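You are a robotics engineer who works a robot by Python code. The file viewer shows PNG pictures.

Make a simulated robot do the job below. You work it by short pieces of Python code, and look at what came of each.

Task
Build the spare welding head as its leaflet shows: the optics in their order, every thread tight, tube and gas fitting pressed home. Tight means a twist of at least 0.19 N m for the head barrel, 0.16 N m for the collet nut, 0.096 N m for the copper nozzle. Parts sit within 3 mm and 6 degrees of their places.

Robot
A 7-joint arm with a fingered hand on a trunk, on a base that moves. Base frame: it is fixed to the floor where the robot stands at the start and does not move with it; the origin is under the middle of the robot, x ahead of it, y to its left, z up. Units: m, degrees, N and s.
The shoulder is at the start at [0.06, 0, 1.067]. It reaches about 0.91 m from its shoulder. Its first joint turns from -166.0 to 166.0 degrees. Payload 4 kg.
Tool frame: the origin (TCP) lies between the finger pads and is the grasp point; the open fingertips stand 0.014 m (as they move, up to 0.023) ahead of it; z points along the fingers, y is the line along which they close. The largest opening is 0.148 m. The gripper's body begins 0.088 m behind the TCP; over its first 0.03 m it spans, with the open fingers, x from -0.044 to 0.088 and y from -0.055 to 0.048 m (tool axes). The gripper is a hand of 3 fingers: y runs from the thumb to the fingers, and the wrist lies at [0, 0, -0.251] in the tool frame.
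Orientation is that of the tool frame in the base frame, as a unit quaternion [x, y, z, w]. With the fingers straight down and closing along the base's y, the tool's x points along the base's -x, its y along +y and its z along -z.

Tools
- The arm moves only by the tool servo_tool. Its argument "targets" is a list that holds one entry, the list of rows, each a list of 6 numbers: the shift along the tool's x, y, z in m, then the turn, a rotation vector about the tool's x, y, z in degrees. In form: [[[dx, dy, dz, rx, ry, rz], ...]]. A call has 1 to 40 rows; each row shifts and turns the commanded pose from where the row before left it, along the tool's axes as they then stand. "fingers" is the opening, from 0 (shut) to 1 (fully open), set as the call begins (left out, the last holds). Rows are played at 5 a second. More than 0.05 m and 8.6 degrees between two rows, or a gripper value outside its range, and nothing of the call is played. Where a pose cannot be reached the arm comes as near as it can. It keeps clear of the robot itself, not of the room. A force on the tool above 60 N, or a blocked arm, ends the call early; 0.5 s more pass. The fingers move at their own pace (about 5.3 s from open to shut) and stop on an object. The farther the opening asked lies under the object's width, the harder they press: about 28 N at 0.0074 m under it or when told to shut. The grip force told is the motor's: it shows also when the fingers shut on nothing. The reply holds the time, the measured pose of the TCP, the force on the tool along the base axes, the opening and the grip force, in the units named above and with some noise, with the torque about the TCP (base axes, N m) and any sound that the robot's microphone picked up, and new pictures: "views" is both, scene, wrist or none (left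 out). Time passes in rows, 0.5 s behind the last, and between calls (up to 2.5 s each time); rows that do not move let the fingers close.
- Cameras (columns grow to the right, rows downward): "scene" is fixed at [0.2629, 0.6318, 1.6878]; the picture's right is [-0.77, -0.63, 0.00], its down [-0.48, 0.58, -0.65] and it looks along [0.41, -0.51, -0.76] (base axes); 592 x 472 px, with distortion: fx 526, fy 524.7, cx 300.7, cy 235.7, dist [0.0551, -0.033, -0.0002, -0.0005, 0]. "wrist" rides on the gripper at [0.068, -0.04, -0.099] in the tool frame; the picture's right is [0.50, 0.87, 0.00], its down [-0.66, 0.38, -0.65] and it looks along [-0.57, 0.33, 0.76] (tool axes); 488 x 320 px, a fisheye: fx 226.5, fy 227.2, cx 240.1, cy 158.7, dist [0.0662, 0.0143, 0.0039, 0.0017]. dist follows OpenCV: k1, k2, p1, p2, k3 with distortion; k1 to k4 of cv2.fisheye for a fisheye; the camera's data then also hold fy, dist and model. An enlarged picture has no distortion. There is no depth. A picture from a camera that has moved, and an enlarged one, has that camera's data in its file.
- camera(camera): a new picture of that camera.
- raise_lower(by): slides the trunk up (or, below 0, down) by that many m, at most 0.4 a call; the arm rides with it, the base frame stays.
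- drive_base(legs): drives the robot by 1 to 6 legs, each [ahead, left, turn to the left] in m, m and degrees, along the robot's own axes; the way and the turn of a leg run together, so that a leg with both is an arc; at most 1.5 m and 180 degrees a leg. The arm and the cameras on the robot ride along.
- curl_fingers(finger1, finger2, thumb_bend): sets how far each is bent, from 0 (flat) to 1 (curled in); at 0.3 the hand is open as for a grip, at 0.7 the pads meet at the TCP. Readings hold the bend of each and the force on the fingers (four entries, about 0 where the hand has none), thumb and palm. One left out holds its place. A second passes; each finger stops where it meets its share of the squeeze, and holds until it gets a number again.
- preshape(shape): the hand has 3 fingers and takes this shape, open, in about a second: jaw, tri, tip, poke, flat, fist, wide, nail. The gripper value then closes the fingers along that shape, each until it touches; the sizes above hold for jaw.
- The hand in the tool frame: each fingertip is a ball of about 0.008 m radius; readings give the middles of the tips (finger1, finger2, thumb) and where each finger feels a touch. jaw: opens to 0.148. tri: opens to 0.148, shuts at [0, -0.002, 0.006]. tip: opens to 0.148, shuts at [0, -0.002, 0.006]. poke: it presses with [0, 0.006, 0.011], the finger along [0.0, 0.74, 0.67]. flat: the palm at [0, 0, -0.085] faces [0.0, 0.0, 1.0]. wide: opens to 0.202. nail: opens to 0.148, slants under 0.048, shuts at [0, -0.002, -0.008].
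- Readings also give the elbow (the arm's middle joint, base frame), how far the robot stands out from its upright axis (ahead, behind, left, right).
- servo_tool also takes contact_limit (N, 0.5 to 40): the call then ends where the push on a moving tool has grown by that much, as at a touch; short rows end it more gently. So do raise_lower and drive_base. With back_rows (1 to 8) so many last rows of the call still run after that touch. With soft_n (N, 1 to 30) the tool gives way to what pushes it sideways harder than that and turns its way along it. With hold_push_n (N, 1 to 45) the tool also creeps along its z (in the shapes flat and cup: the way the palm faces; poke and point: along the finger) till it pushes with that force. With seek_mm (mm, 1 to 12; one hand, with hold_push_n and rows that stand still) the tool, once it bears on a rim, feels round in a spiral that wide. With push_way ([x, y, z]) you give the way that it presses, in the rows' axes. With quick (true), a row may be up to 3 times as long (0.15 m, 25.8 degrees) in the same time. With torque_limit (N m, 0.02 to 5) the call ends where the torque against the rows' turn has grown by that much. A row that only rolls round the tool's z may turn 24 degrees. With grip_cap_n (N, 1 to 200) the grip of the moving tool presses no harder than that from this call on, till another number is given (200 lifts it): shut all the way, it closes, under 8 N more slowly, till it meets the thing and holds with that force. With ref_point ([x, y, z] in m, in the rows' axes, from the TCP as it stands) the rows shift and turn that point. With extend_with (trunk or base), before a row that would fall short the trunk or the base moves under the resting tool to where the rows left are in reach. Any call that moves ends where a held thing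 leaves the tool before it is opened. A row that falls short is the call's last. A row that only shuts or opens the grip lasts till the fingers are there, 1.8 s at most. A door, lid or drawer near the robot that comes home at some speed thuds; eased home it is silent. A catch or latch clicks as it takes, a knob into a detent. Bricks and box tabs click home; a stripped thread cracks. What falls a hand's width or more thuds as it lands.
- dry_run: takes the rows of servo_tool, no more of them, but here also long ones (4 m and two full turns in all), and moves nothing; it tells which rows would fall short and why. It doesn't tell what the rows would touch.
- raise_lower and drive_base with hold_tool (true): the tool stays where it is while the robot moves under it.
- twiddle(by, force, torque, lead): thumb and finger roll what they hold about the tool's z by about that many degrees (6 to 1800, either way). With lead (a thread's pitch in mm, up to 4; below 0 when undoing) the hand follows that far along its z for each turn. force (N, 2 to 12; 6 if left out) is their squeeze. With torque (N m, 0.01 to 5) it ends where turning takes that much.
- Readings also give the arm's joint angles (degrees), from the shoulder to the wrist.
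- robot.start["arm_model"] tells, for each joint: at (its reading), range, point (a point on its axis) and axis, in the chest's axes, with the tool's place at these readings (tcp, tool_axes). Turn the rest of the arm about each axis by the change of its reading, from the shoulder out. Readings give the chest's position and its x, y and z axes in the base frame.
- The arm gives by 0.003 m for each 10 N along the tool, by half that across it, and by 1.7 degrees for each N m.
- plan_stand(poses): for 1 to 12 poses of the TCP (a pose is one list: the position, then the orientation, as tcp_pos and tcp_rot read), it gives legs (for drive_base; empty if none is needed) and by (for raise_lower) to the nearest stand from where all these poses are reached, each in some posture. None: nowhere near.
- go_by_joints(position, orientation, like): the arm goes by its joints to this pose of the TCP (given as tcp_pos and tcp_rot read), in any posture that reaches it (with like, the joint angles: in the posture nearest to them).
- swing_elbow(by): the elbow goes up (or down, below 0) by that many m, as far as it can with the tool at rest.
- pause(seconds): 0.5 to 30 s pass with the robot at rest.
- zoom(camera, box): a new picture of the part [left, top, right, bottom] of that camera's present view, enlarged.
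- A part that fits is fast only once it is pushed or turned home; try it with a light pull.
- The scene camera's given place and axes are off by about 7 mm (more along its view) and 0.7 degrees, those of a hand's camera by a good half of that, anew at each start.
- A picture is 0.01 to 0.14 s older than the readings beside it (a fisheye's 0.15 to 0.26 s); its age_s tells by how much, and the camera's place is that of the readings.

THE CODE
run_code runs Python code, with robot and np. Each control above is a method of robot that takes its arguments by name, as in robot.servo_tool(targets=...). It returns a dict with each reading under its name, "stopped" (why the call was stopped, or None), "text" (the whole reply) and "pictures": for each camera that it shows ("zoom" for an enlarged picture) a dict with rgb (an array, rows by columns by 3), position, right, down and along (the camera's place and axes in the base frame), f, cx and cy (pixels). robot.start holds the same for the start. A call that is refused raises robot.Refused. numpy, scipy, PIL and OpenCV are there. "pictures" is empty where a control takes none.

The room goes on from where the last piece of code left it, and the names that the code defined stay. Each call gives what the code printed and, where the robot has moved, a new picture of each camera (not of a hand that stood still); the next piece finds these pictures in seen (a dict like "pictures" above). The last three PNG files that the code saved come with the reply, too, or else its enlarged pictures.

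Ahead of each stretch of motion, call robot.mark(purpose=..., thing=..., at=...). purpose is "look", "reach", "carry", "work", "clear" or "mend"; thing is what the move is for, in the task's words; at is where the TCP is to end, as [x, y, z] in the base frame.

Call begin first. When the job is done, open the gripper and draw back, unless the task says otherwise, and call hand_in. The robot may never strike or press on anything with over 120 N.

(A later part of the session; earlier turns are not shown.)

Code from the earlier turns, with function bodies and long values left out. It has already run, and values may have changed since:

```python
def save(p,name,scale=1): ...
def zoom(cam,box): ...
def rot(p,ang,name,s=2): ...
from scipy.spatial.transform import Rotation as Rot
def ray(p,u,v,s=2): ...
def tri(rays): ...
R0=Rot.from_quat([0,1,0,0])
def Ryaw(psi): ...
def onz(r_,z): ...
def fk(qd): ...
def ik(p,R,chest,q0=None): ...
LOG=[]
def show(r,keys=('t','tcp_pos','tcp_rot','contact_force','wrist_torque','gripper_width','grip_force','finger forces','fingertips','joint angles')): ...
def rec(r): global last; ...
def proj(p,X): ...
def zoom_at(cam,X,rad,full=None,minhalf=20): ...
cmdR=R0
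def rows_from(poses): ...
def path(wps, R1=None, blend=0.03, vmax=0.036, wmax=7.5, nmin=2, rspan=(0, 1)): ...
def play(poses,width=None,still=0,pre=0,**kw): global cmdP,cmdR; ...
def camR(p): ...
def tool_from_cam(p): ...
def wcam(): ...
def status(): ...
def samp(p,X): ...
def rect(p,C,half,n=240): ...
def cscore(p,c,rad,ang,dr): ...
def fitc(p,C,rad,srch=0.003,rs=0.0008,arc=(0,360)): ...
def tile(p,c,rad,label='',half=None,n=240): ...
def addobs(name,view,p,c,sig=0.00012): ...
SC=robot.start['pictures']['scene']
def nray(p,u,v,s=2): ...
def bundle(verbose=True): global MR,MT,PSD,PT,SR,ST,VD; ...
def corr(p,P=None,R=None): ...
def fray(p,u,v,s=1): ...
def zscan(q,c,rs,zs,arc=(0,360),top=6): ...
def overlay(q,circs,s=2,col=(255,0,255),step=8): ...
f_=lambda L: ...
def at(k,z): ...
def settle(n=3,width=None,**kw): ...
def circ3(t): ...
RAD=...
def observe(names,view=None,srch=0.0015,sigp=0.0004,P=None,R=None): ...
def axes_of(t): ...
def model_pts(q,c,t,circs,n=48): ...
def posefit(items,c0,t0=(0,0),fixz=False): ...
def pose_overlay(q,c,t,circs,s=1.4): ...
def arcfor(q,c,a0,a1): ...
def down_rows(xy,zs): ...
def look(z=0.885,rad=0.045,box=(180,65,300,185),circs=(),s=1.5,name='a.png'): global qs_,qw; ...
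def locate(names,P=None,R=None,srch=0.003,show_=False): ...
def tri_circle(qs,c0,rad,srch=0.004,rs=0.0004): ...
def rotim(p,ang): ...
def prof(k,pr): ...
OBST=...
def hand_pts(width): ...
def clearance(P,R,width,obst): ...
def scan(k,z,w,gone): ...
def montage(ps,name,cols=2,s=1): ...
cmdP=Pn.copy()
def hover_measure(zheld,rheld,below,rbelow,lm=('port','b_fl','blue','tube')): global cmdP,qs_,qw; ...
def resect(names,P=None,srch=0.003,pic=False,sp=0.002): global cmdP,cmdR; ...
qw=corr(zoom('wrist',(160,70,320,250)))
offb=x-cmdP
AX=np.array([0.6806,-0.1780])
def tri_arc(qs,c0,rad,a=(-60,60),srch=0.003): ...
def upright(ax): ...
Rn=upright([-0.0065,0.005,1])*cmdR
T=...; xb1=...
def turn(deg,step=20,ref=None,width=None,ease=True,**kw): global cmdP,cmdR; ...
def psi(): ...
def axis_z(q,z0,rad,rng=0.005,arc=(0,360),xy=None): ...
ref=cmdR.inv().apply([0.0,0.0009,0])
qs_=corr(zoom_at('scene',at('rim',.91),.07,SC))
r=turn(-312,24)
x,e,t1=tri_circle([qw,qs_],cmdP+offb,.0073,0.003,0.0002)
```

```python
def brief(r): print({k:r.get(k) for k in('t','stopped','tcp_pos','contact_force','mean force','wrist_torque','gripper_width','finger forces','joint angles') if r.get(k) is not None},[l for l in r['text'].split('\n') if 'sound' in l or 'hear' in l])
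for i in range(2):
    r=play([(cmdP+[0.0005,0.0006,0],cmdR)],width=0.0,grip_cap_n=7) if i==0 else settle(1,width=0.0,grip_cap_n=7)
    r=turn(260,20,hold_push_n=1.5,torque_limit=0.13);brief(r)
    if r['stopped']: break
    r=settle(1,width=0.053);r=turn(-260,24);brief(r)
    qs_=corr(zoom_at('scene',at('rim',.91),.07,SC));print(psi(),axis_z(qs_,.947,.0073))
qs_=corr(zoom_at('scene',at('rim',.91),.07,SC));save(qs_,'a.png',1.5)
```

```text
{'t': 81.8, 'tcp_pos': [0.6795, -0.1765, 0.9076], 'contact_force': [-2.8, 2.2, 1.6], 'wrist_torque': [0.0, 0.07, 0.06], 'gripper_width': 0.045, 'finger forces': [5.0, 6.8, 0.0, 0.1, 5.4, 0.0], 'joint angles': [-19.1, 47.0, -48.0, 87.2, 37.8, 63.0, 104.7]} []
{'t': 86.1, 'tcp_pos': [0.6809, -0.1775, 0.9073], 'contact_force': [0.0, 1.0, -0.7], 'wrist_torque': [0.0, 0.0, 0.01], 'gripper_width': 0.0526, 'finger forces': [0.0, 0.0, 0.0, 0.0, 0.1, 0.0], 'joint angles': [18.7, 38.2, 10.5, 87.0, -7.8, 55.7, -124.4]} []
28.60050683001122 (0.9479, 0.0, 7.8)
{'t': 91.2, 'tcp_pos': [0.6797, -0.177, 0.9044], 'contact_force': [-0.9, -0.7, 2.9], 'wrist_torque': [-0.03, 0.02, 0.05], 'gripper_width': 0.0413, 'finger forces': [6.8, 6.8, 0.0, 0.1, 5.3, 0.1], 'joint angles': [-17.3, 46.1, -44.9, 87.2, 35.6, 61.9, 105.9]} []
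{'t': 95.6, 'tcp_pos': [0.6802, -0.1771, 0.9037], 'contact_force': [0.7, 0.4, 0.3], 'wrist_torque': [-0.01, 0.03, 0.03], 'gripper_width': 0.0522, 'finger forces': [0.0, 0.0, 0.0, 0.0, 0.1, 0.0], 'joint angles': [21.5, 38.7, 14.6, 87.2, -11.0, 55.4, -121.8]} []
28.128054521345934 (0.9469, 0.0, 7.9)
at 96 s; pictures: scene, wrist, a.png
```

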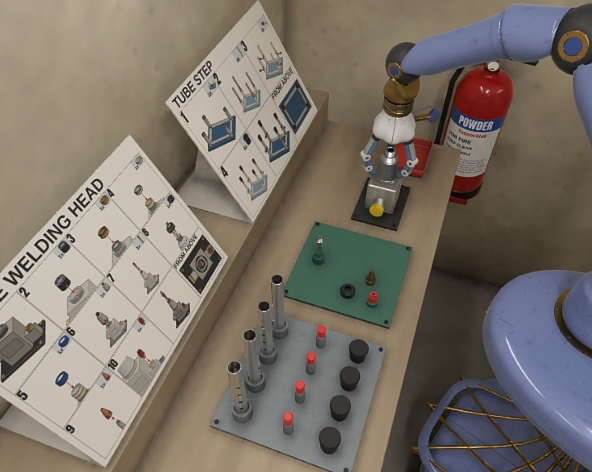

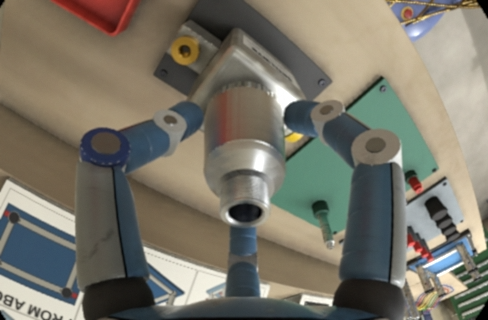

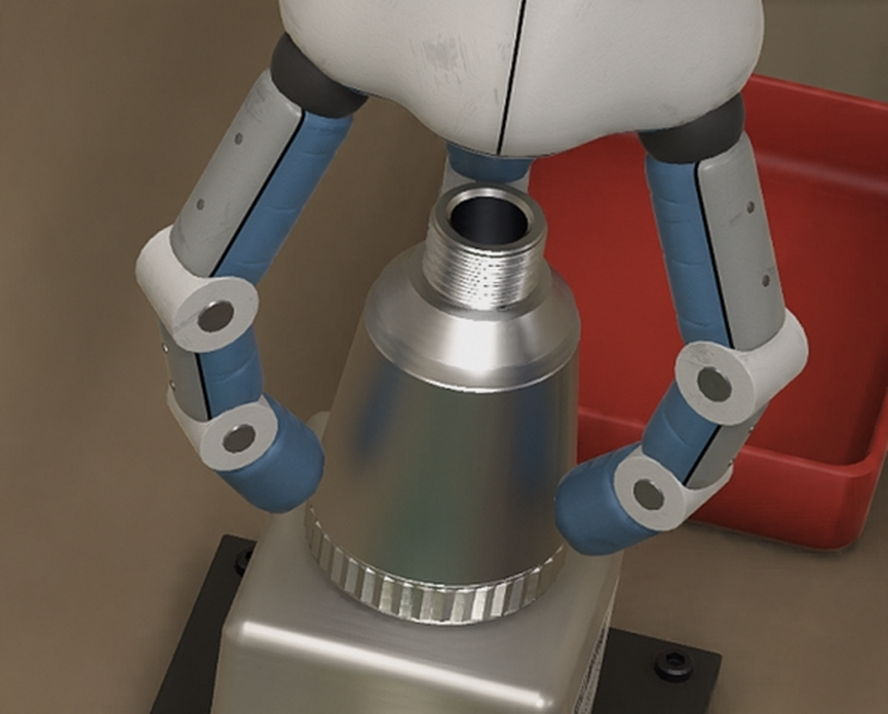

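```python
for i in range(3):
    resect(['port','b_fl','tube'],srch=0.005)
    r=play([(np.r_[0.6805,-0.1786,cmdP[2]+0.0015],Ryaw(psi()))],width=0.0,grip_cap_n=7)
    r=turn(260,20,hold_push_n=1.5,torque_limit=0.13);brief(r)
    if r['stopped'] or r['wrist_torque'][2]>0.12: break
    r=settle(1,width=0.054);r=turn(-260,24);brief(r)
    qs_=corr(zoom_at('scene',at('rim',.91),.07,SC));print(psi(),axis_z(qs_,.946,.0073))
print(psi());qs_=corr(zoom_at('scene',at('rim',.91),.07,SC));save(qs_,'a.png',1.5)
```

```text
resect [ 0.6814 -0.1786  0.9037] rot [ 0.08 -0.12 28.14] res [0.12 0.18 0.08]
{'t': 99.6, 'stopped': 'stopped in row 14: the torque grew by the amount asked; the commanded pose is now the measured one', 'tcp_pos': [0.6806, -0.1802, 0.9042], 'contact_force': [3.2, -5.7, 1.0], 'wrist_torque': [-0.04, -0.05, 0.0], 'gripper_width': 0.0429, 'finger forces': [3.8, 8.0, 0.1, 0.0, 8.0, 0.0], 'joint angles': [-13.5, 44.0, -38.5, 86.7, 29.9, 60.1, 93.0]} []
144.61478471732687
at 100 s; pictures: scene, wrist, a.png
```

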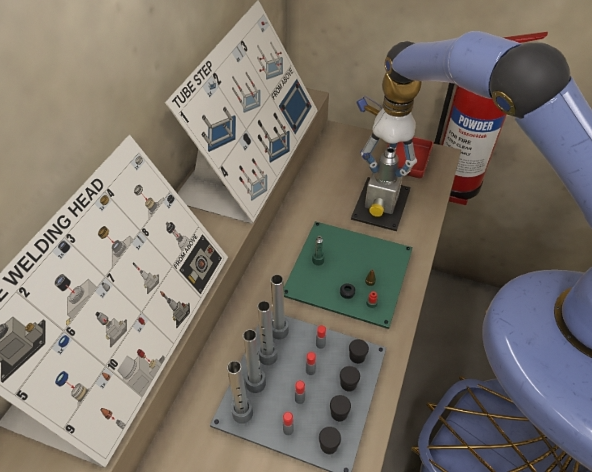

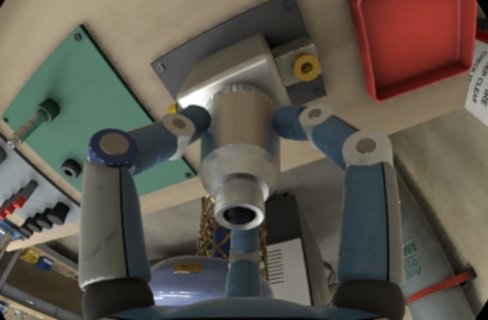

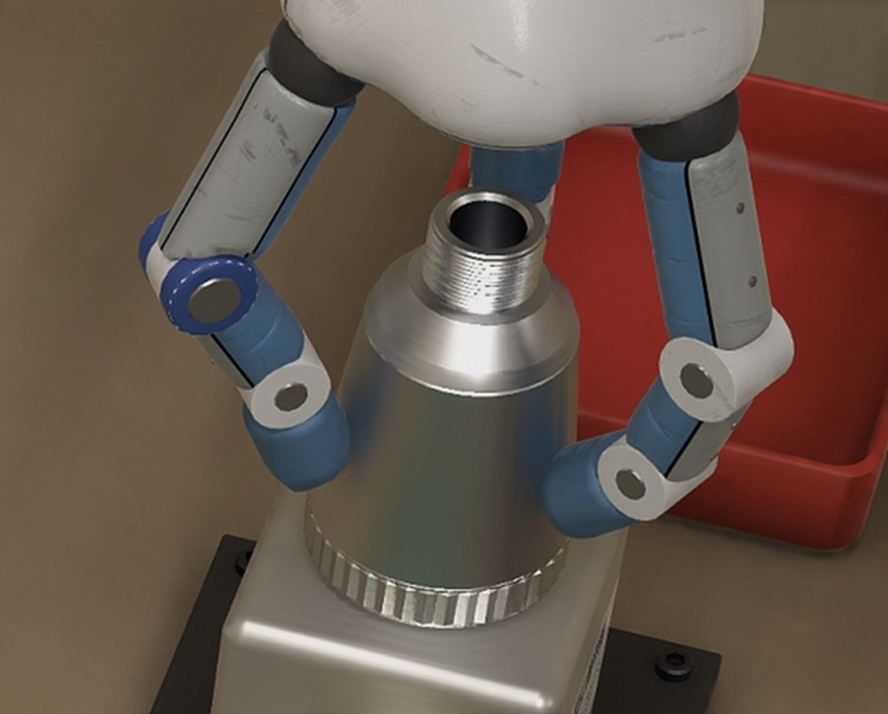

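```python
print(axis_z(qs_,.946,.0073))
cmdP=np.array(last['tcp_pos'])
r=play([(cmdP+[0.0005,-0.0009,0],cmdR)],width=0.0,grip_cap_n=15,still=2);brief(r)
qa=zoom_at('scene',at('rim',.875),.035,SC)
p0=psi();r=turn(24,1.5,ease=False,torque_limit=0.25);brief(r);print(p0-psi())
qb=zoom_at('scene',at('rim',.875),.035,SC);montage([qa,qb],'a.png',2,1.5)
```

```text
(0.9459, 0.0, 7.8)
{'t': 100.3, 'tcp_pos': [0.6803, -0.1807, 0.9041], 'contact_force': [3.0, -5.7, -0.3], 'mean force': [2.92, -5.59, -0.16], 'wrist_torque': [0.0, -0.06, -0.03], 'gripper_width': 0.0428, 'finger forces': [9.8, 13.9, 0.1, 0.0, 15.5, 0.0], 'joint angles': [-13.5, 44.0, -38.5, 86.9, 30.0, 60.0, 93.0]} []
{'t': 101.8, 'stopped': 'stopped in row 4: the torque grew by the amount asked; the commanded pose is now the measured one', 'tcp_pos': [0.6787, -0.1803, 0.9026], 'contact_force': [-0.8, -2.1, 0.0], 'wrist_torque': [0.04, -0.04, 0.31], 'gripper_width': 0.0435, 'finger forces': [9.1, 15.0, 0.0, 0.1, 15.8, 0.0], 'joint angles': [-13.9, 44.3, -39.4, 86.9, 30.6, 60.3, 96.9]} []
4.493407074015494
at 102 s; pictures: scene, wrist, a.png
```

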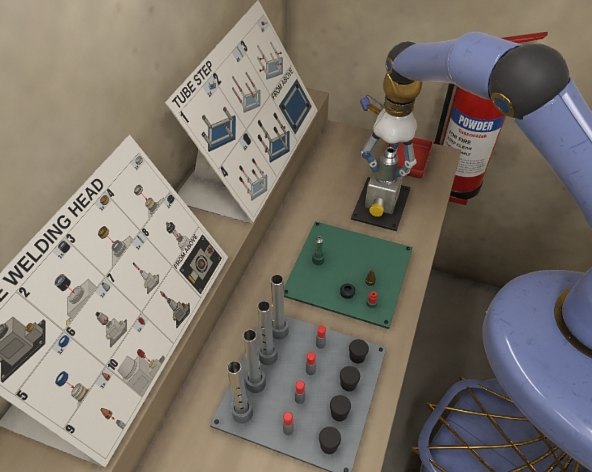

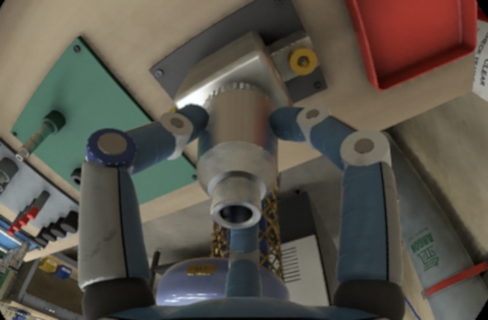

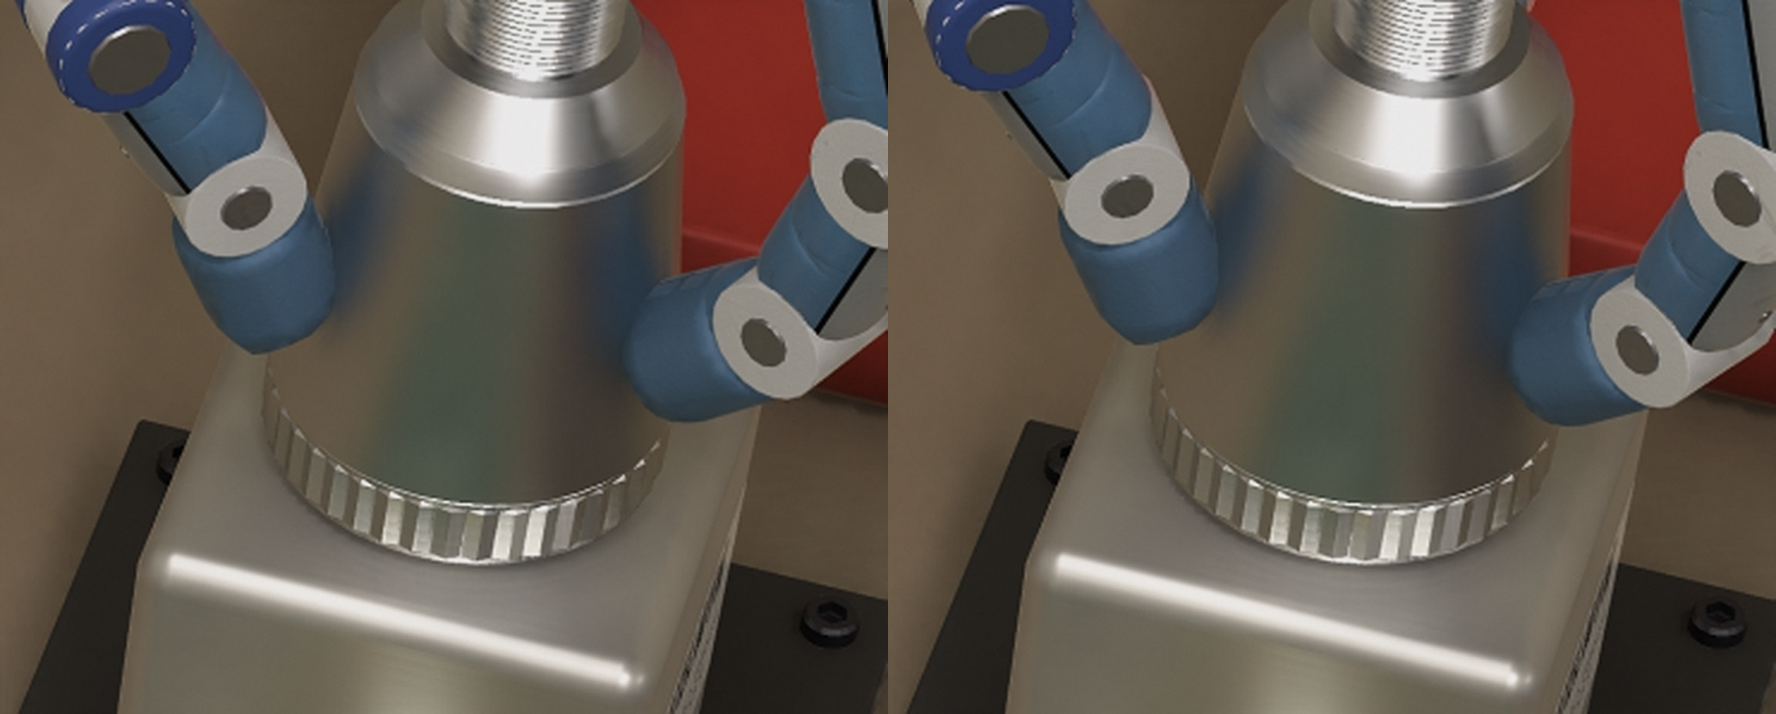

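```python
print([k for k in last if k not in LOG[0]])
robot.mark(purpose='clear',thing='head barrel',at=[0.6805,-0.179,0.99])
r=settle(1,width=0.056);brief(r)
PT['btop']=np.array([0.6807,-0.1783,0.9456]);RAD['btop']=.0073
resect(['port','tube','nut','btop'],srch=0.005)
qs_=corr(zoom_at('scene',at('rim',.91),.07,SC));print(axis_z(qs_,.946,.0073))
dzb=0.9456-0.8671
OBST['head']=(AX,OBST['barrel'][1]+[dzb,0])
ob={a:OBST[a] for a in('head','nut','nozzle','gas','leg','tube')}
ps=path([np.r_[cmdP[:2],1.0],at('tube',0.96),at('tube',0.872)],Ryaw(270),blend=[0.035,0.05],rspan=(0.0,0.95),wmax=8.4);print(len(ps))
cl=[min(clearance(p,R,.056,ob).values()) for p,R in ps];print(cl)
if min(cl)>0:
    robot.mark(purpose='reach',thing='tube',at=list(map(float,at('tube',.836))))
    r=play(ps);show(r)
    resect(['tube','nozzle','s_br','b_bl','b_fl'],srch=0.005,pic=True);look(at('tube',.84),0.06,box=(170,60,310,200))
```

```text
['touch', "joints allow a turn about the tool's z of", 'stopped in row 4', 'pictures']
{'t': 103.0, 'tcp_pos': [0.6792, -0.1798, 0.9023], 'contact_force': [0.6, 0.1, 0.3], 'mean force': [-0.82, -0.54, 0.43], 'wrist_torque': [0.02, -0.03, -0.03], 'gripper_width': 0.0561, 'finger forces': [0.0, 0.0, 0.1, 0.0, 0.0, 0.0], 'joint angles': [-14.0, 44.4, -39.4, 86.7, 30.6, 60.4, 97.3]} []
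resect [ 0.6818 -0.1808  0.9031] rot [  0.68   0.07 139.99] res [0.17 1.3  4.26 0.23]
(0.9459, 0.0, 8.0)
19
[2.0, 3.6, 13.0, 20.8, 36.0, 39.0, 41.1, 49.5, 60.2, 71.9, 87.1, 99.7, 91.3, 79.1, 62.5, 43.2, 25.6, 19.8, 19.3]
stopped: None
t: 107.2; tcp_pos: [0.683, 0.0642, 0.8732]; tcp_rot: [0.707, 0.707, -0.001, 0.002]; contact_force: [-0.3, -0.2, 0.2]; wrist_torque: [0.03, 0.0, -0.04]; gripper_width: 0.0562; grip_force: 0.0; finger forces: [0.0, 0.0, 0.0, 0.0, 0.0, 0.0]; fingertips: [[0.0307, 0.0171, 0.0057], [-0.0307, 0.018, 0.0055], [0.0002, -0.0365, 0.0061]]; joint angles: [-20.9, 42.5, -8.7, 85.5, 7.1, 52.5, 10.1]; joints allow a turn about the tool's z of: [190.0, -220.0]
resect [0.6836 0.0655 0.8744] rot [ -0.36  -0.05 -90.02] res [0.21 0.3  0.42 0.51 2.21]
at 107 s; pictures: scene, wrist, l.png, a.png
```

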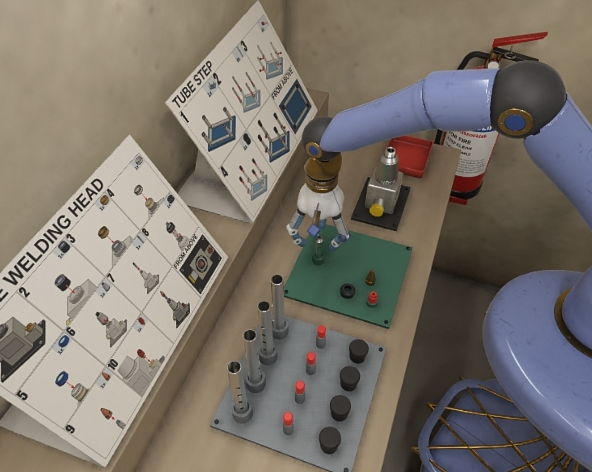

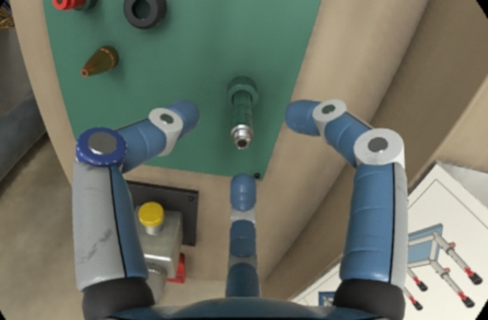

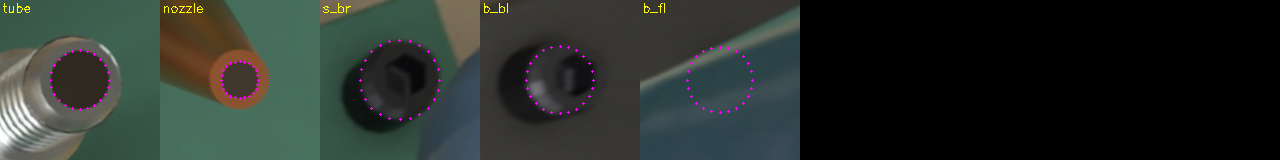

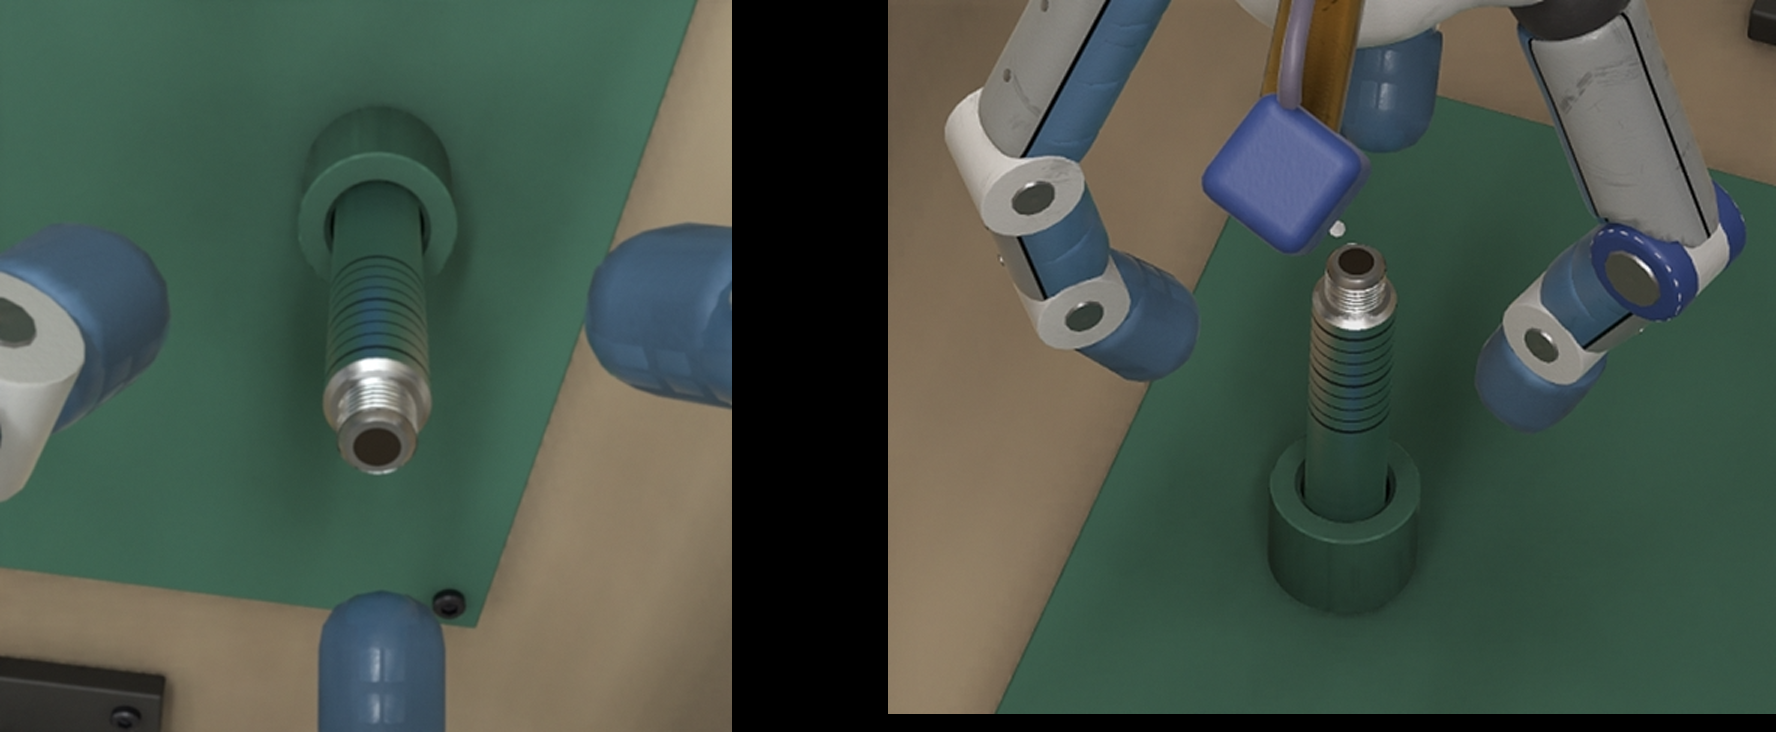

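```python
resect(['tube','nozzle','nut'],srch=0.005)
GOFF=np.array([-0.0005,0.0007,0])
Rn=Ryaw(270);G=at('tube',.836)-Rn.apply(GOFF)
qw=corr(zoom('wrist',(170,60,310,200)))
print(f_(zscan(qw,PT['tube'],np.arange(.004,.015,.0002),np.arange(.783,.867,.0004),top=8)))
print(f_(zscan(qs_,PT['tube'],np.arange(.004,.015,.0002),np.arange(.783,.867,.0004),top=8)))
r=play(path([np.r_[G[:2],0.86],G],Rn,blend=0.01,vmax=0.012,nmin=6),width=0.024);brief(r)
resect(['tube','nozzle','s_br'],cmdP,srch=0.004)
print((G-cmdP)*1000)
look(at('tube',.835),0.06,box=(180,70,305,230))
```

```text
resect [0.6835 0.0654 0.8748] rot [ -0.16  -0.26 -89.97] res [0.1  0.07 0.06]
[(4.2, 0.8514, 5.6), (5.0, 0.8638, 5.6), (7.0, 0.8562, 5.6), (5.2, 0.853, 5.3), (4.2, 0.8658, 4.6), (4.0, 0.8562, 4.5), (8.8, 0.8074, 4.4), (4.0, 0.8478, 4.4)]
[(4.6, 0.8526, 5.9), (7.0, 0.8558, 5.7), (4.6, 0.863, 5.6), (5.6, 0.8542, 5.5), (6.6, 0.853, 4.8), (4.0, 0.8562, 4.8), (4.8, 0.8574, 4.8), (5.8, 0.8514, 4.7)]
{'t': 108.9, 'tcp_pos': [0.6838, 0.0613, 0.8328], 'contact_force': [0.0, 0.4, -0.1], 'wrist_torque': [-0.01, 0.0, 0.03], 'gripper_width': 0.023, 'finger forces': [0.0, 0.0, 0.0, 0.0, 0.1, 0.1], 'joint angles': [-20.2, 46.3, -8.1, 86.5, 7.6, 47.6, 9.5]} []
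resect [0.6842 0.0615 0.8339] rot [ -0.    -0.22 -90.1 ] res [3.11 0.55 0.2 ]
[-0.3557  1.7743  2.1035]
at 109 s; pictures: scene, wrist, a.png
```

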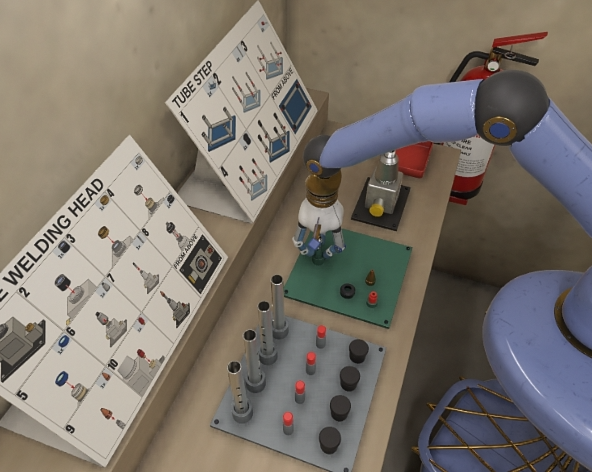

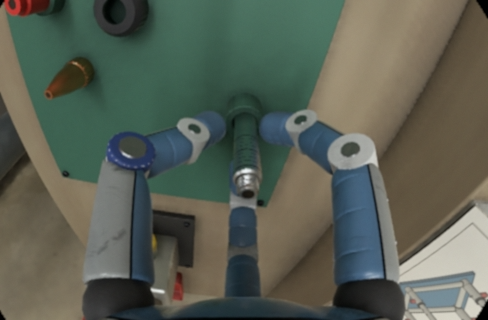

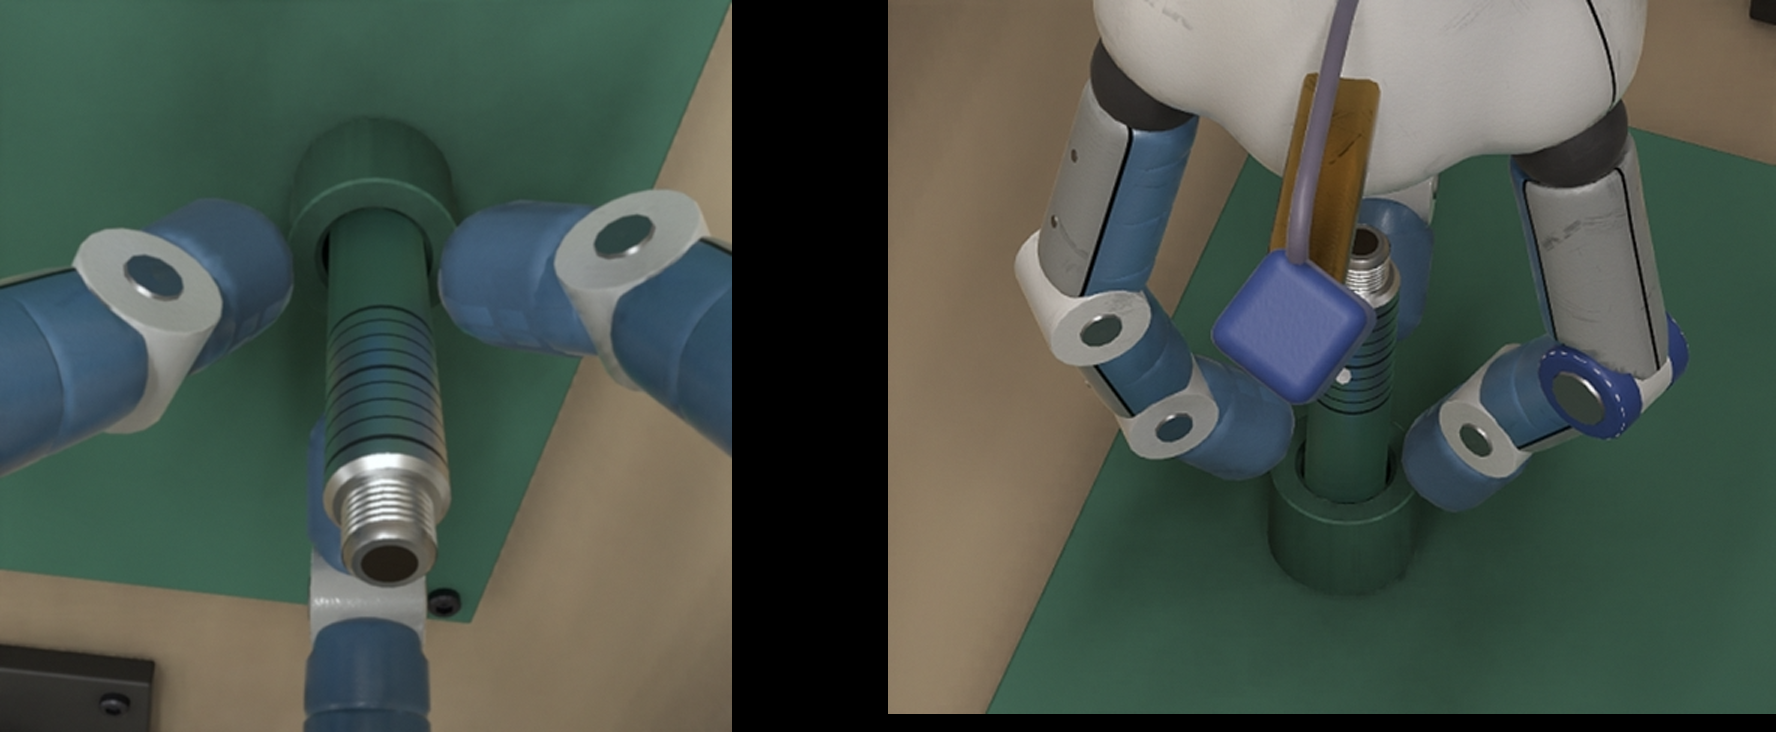

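```python
resect(['tube','nozzle','nut'],srch=0.006,pic=True)
print((G-cmdP)*1000)
```

```text
resect [0.6847 0.062  0.8351] rot [  0.03  -0.31 -90.14] res [2.58 0.84 0.15]
[-0.8033  1.2505  0.8905]
at 109 s; pictures: l.png
```

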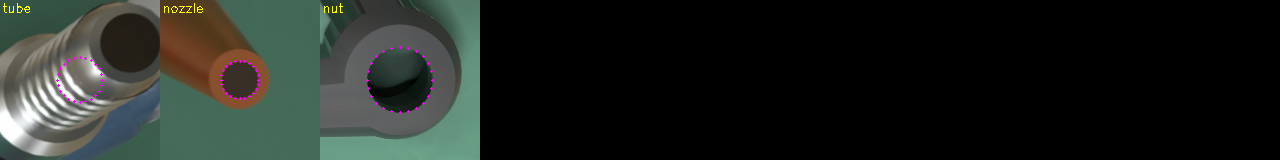

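```python
_fitc=fitc
def fitc(p,C,rad,srch=0.003,rs=0.0008,arc=(0,360)):
    C=np.array(C,float)
    if rad<0.003:   # dark dot: find the darkest disc with a brighter surround first
        g=np.arange(-srch,srch+1e-9,0.0003);G_=np.array([[a,b,0] for a in g for b in g]);a=np.radians(np.arange(0,360,20));e=np.c_[np.cos(a),np.sin(a),0*a]
        I=np.concatenate([samp(p,C+G_[:,None]+e[None]*rad*k)[...,0] for k in(.35,.8)],1);O=samp(p,C+G_[:,None]+e[None]*rad*1.35)[...,0]
        C=C+G_[(np.percentile(O,20,axis=1)-np.percentile(I,90,axis=1)).argmax()];srch=0.0004
    return _fitc(p,C,rad,srch,rs,arc)
RAD['tube']=.00295;RAD['gas']=.00295;RAD['nozzle']=.00185
resect(['tube','nozzle','nut'],srch=0.006,pic=True)
d=G-cmdP;print(d*1000)
r=play([(np.r_[G[:2],cmdP[2]],cmdR)],width=0.0,grip_cap_n=12,still=1);show(r)
resect(['nozzle','nut','s_br','s_fr'],cmdP,srch=0.003,sp=0.001)
look(at('tube',.835),0.06,box=(180,70,305,230))
```

```text
resect [0.6834 0.0612 0.8324] rot [ -0.07  -0.28 -90.06] res [0.24 0.14 0.36]
[0.5153 2.1141 3.6384]
stopped: None
t: 110.0; tcp_pos: [0.6838, 0.0628, 0.8327]; tcp_rot: [0.707, 0.707, -0.001, 0.002]; contact_force: [-1.1, -0.7, 1.1]; wrist_torque: [-0.02, -0.03, -0.03]; gripper_width: 0.0049; grip_force: 6.8; finger forces: [1.8, 1.5, 0.1, 0.0, 2.9, 0.0]; fingertips: [[0.012, 0.0066, 0.0073], [-0.012, 0.0068, 0.0075], [0.0001, -0.0117, 0.0071]]; touch: [[0.005, 0.0043, 0.0066], [-0.0067, 0.0039, 0.0059], [0.0004, -0.0068, 0.008]]; joint angles: [-20.4, 46.5, -8.1, 86.1, 7.6, 47.9, 9.8]; joints allow a turn about the tool's z of: [190.0, -220.0]
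resect [0.6842 0.0634 0.8321] rot [ -0.07  -0.21 -89.98] res [0.42 0.27 0.14 0.21]
at 110 s; pictures: scene, wrist, l.png, a.png
```

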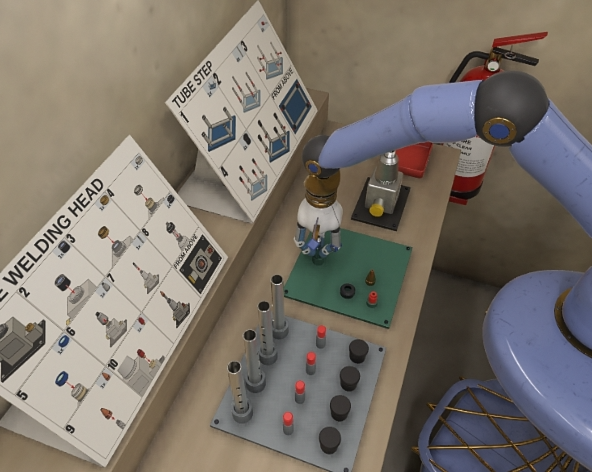

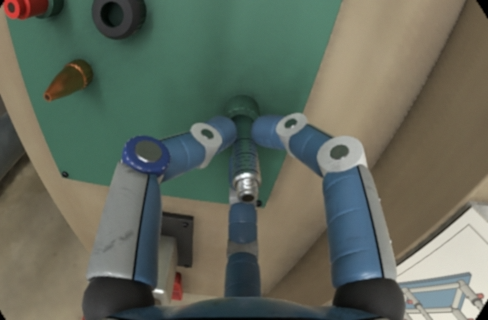

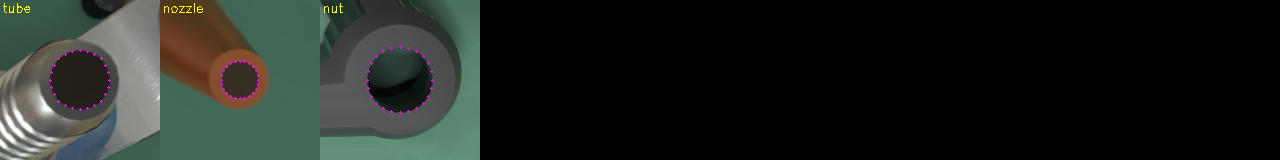

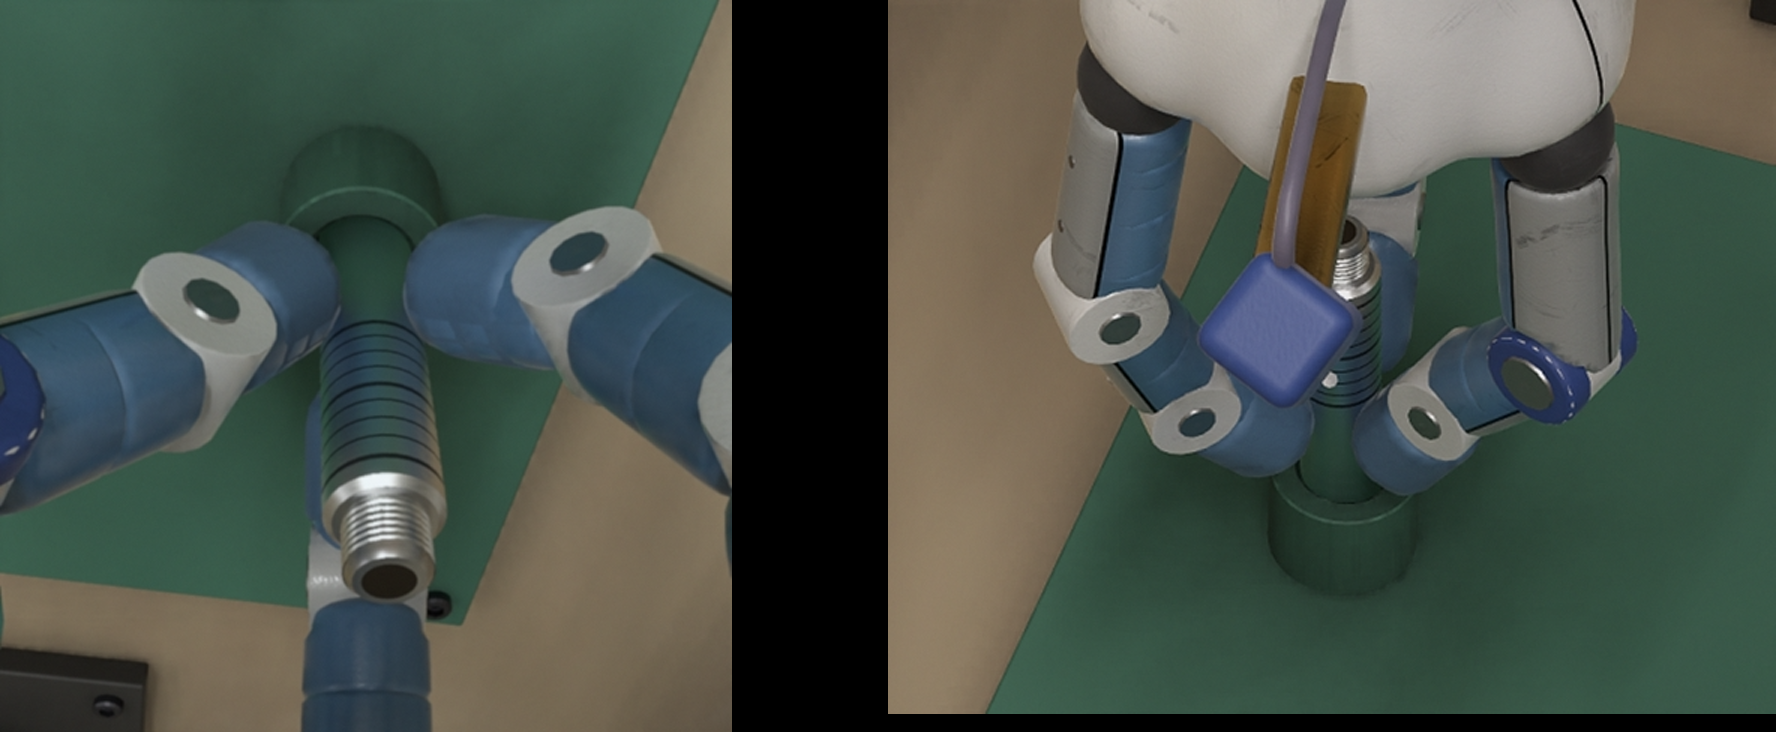

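```python
r=settle(2,width=0.0,grip_cap_n=14);show(r)
look(at('tube',.835),0.06,box=(180,70,305,230))
```

```text
stopped: None
t: 110.5; tcp_pos: [0.6843, 0.0623, 0.8329]; tcp_rot: [0.707, 0.707, -0.001, 0.002]; contact_force: [-0.7, 1.1, -0.1]; mean force: [-0.41, -0.05, 0.33]; wrist_torque: [0.02, 0.06, 0.01]; gripper_width: 0.0087; grip_force: 13.6; finger forces: [12.5, 12.1, 0.0, 0.0, 13.2, 0.1]; fingertips: [[0.0111, 0.0056, 0.0059], [-0.0109, 0.0054, 0.0048], [0.0005, -0.0111, 0.0059]]; touch: [[0.0057, 0.0048, 0.0048], [-0.0067, 0.004, 0.0049], [-0.0002, -0.0062, 0.0057]]; joint angles: [-20.4, 46.5, -8.1, 86.1, 7.6, 47.9, 9.8]; joints allow a turn about the tool's z of: [190.0, -220.0]
at 111 s; pictures: scene, wrist, a.png
```

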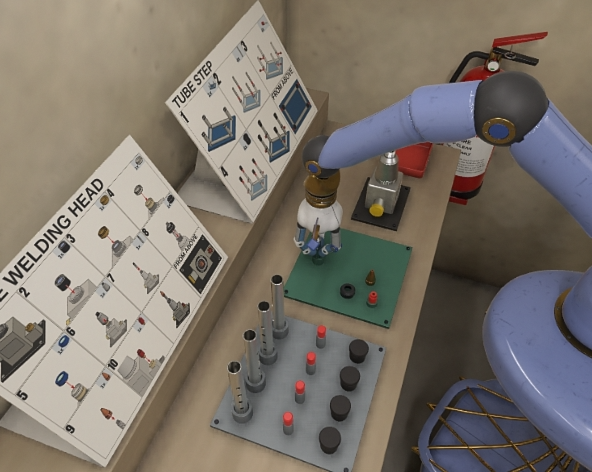

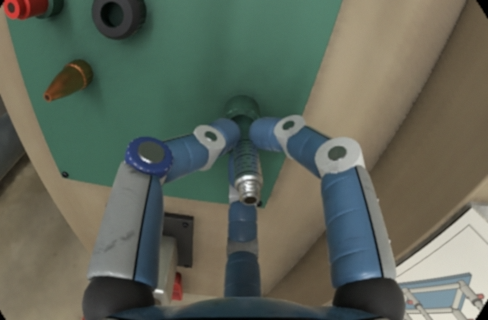

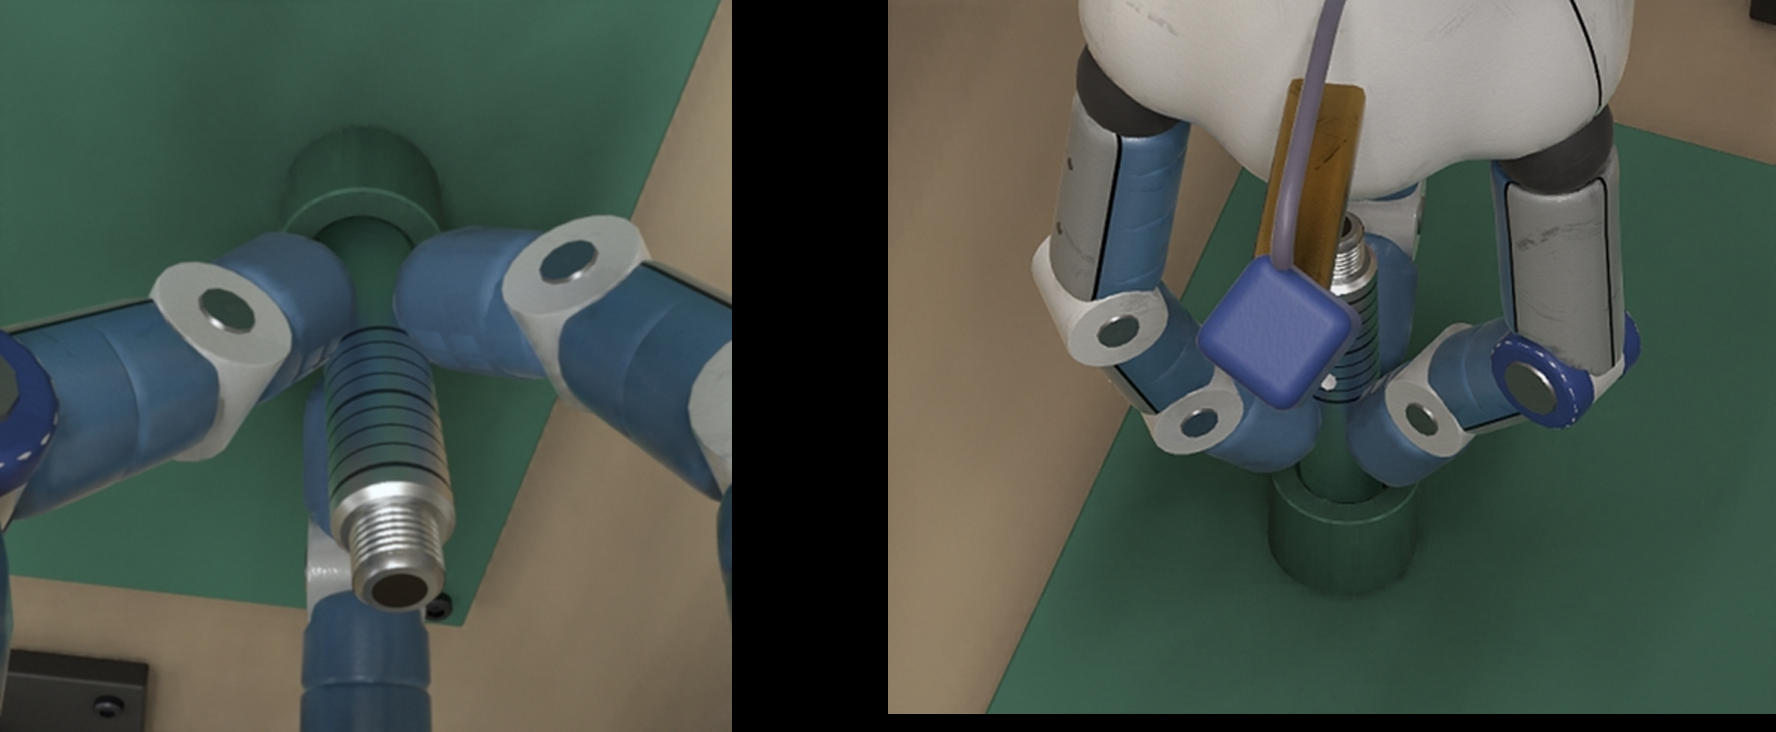

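```python
H=np.r_[AX-Ryaw(30).apply(GOFF)[:2],1.003]
robot.mark(purpose='carry',thing='tube',at=[float(H[0]),float(H[1]),0.972])
ps=path([np.r_[cmdP[:2],0.99],np.r_[H[:2],1.035],H],Ryaw(25),blend=[0.09,0.025],rspan=(0.06,0.97),vmax=0.032,wmax=8.4);print(len(ps))
r=play(ps,still=1);show(r)
resect(['port','b_fl','gas','nut','btop'],srch=0.005,pic=True);look(.99,0.07,box=(180,70,305,230))
```

```text
18
stopped: None
t: 114.8; tcp_pos: [0.6795, -0.1804, 1.0023]; tcp_rot: [-0.213, 0.977, 0.003, 0.001]; contact_force: [0.0, 0.0, -1.0]; wrist_torque: [-0.02, 0.0, -0.02]; gripper_width: 0.0087; grip_force: 14.3; finger forces: [13.0, 12.5, 0.0, 0.1, 12.6, 0.1]; fingertips: [[0.0111, 0.0056, 0.0059], [-0.0102, 0.0073, 0.0051], [0.0005, -0.0111, 0.0059]]; touch: [[0.0057, 0.005, 0.0043], [-0.0057, 0.0044, 0.0051], [-0.0004, -0.0063, 0.0065]]; joint angles: [18.8, 31.5, 10.3, 80.1, -5.4, 68.9, -122.8]; joints allow a turn about the tool's z of: [330.0, -80.0]
resect [ 0.6792 -0.1819  1.0019] rot [ 0.32  0.02 24.68] res [0.14 0.25 0.05 0.18 0.53]
at 115 s; pictures: scene, wrist, l.png, a.png
```

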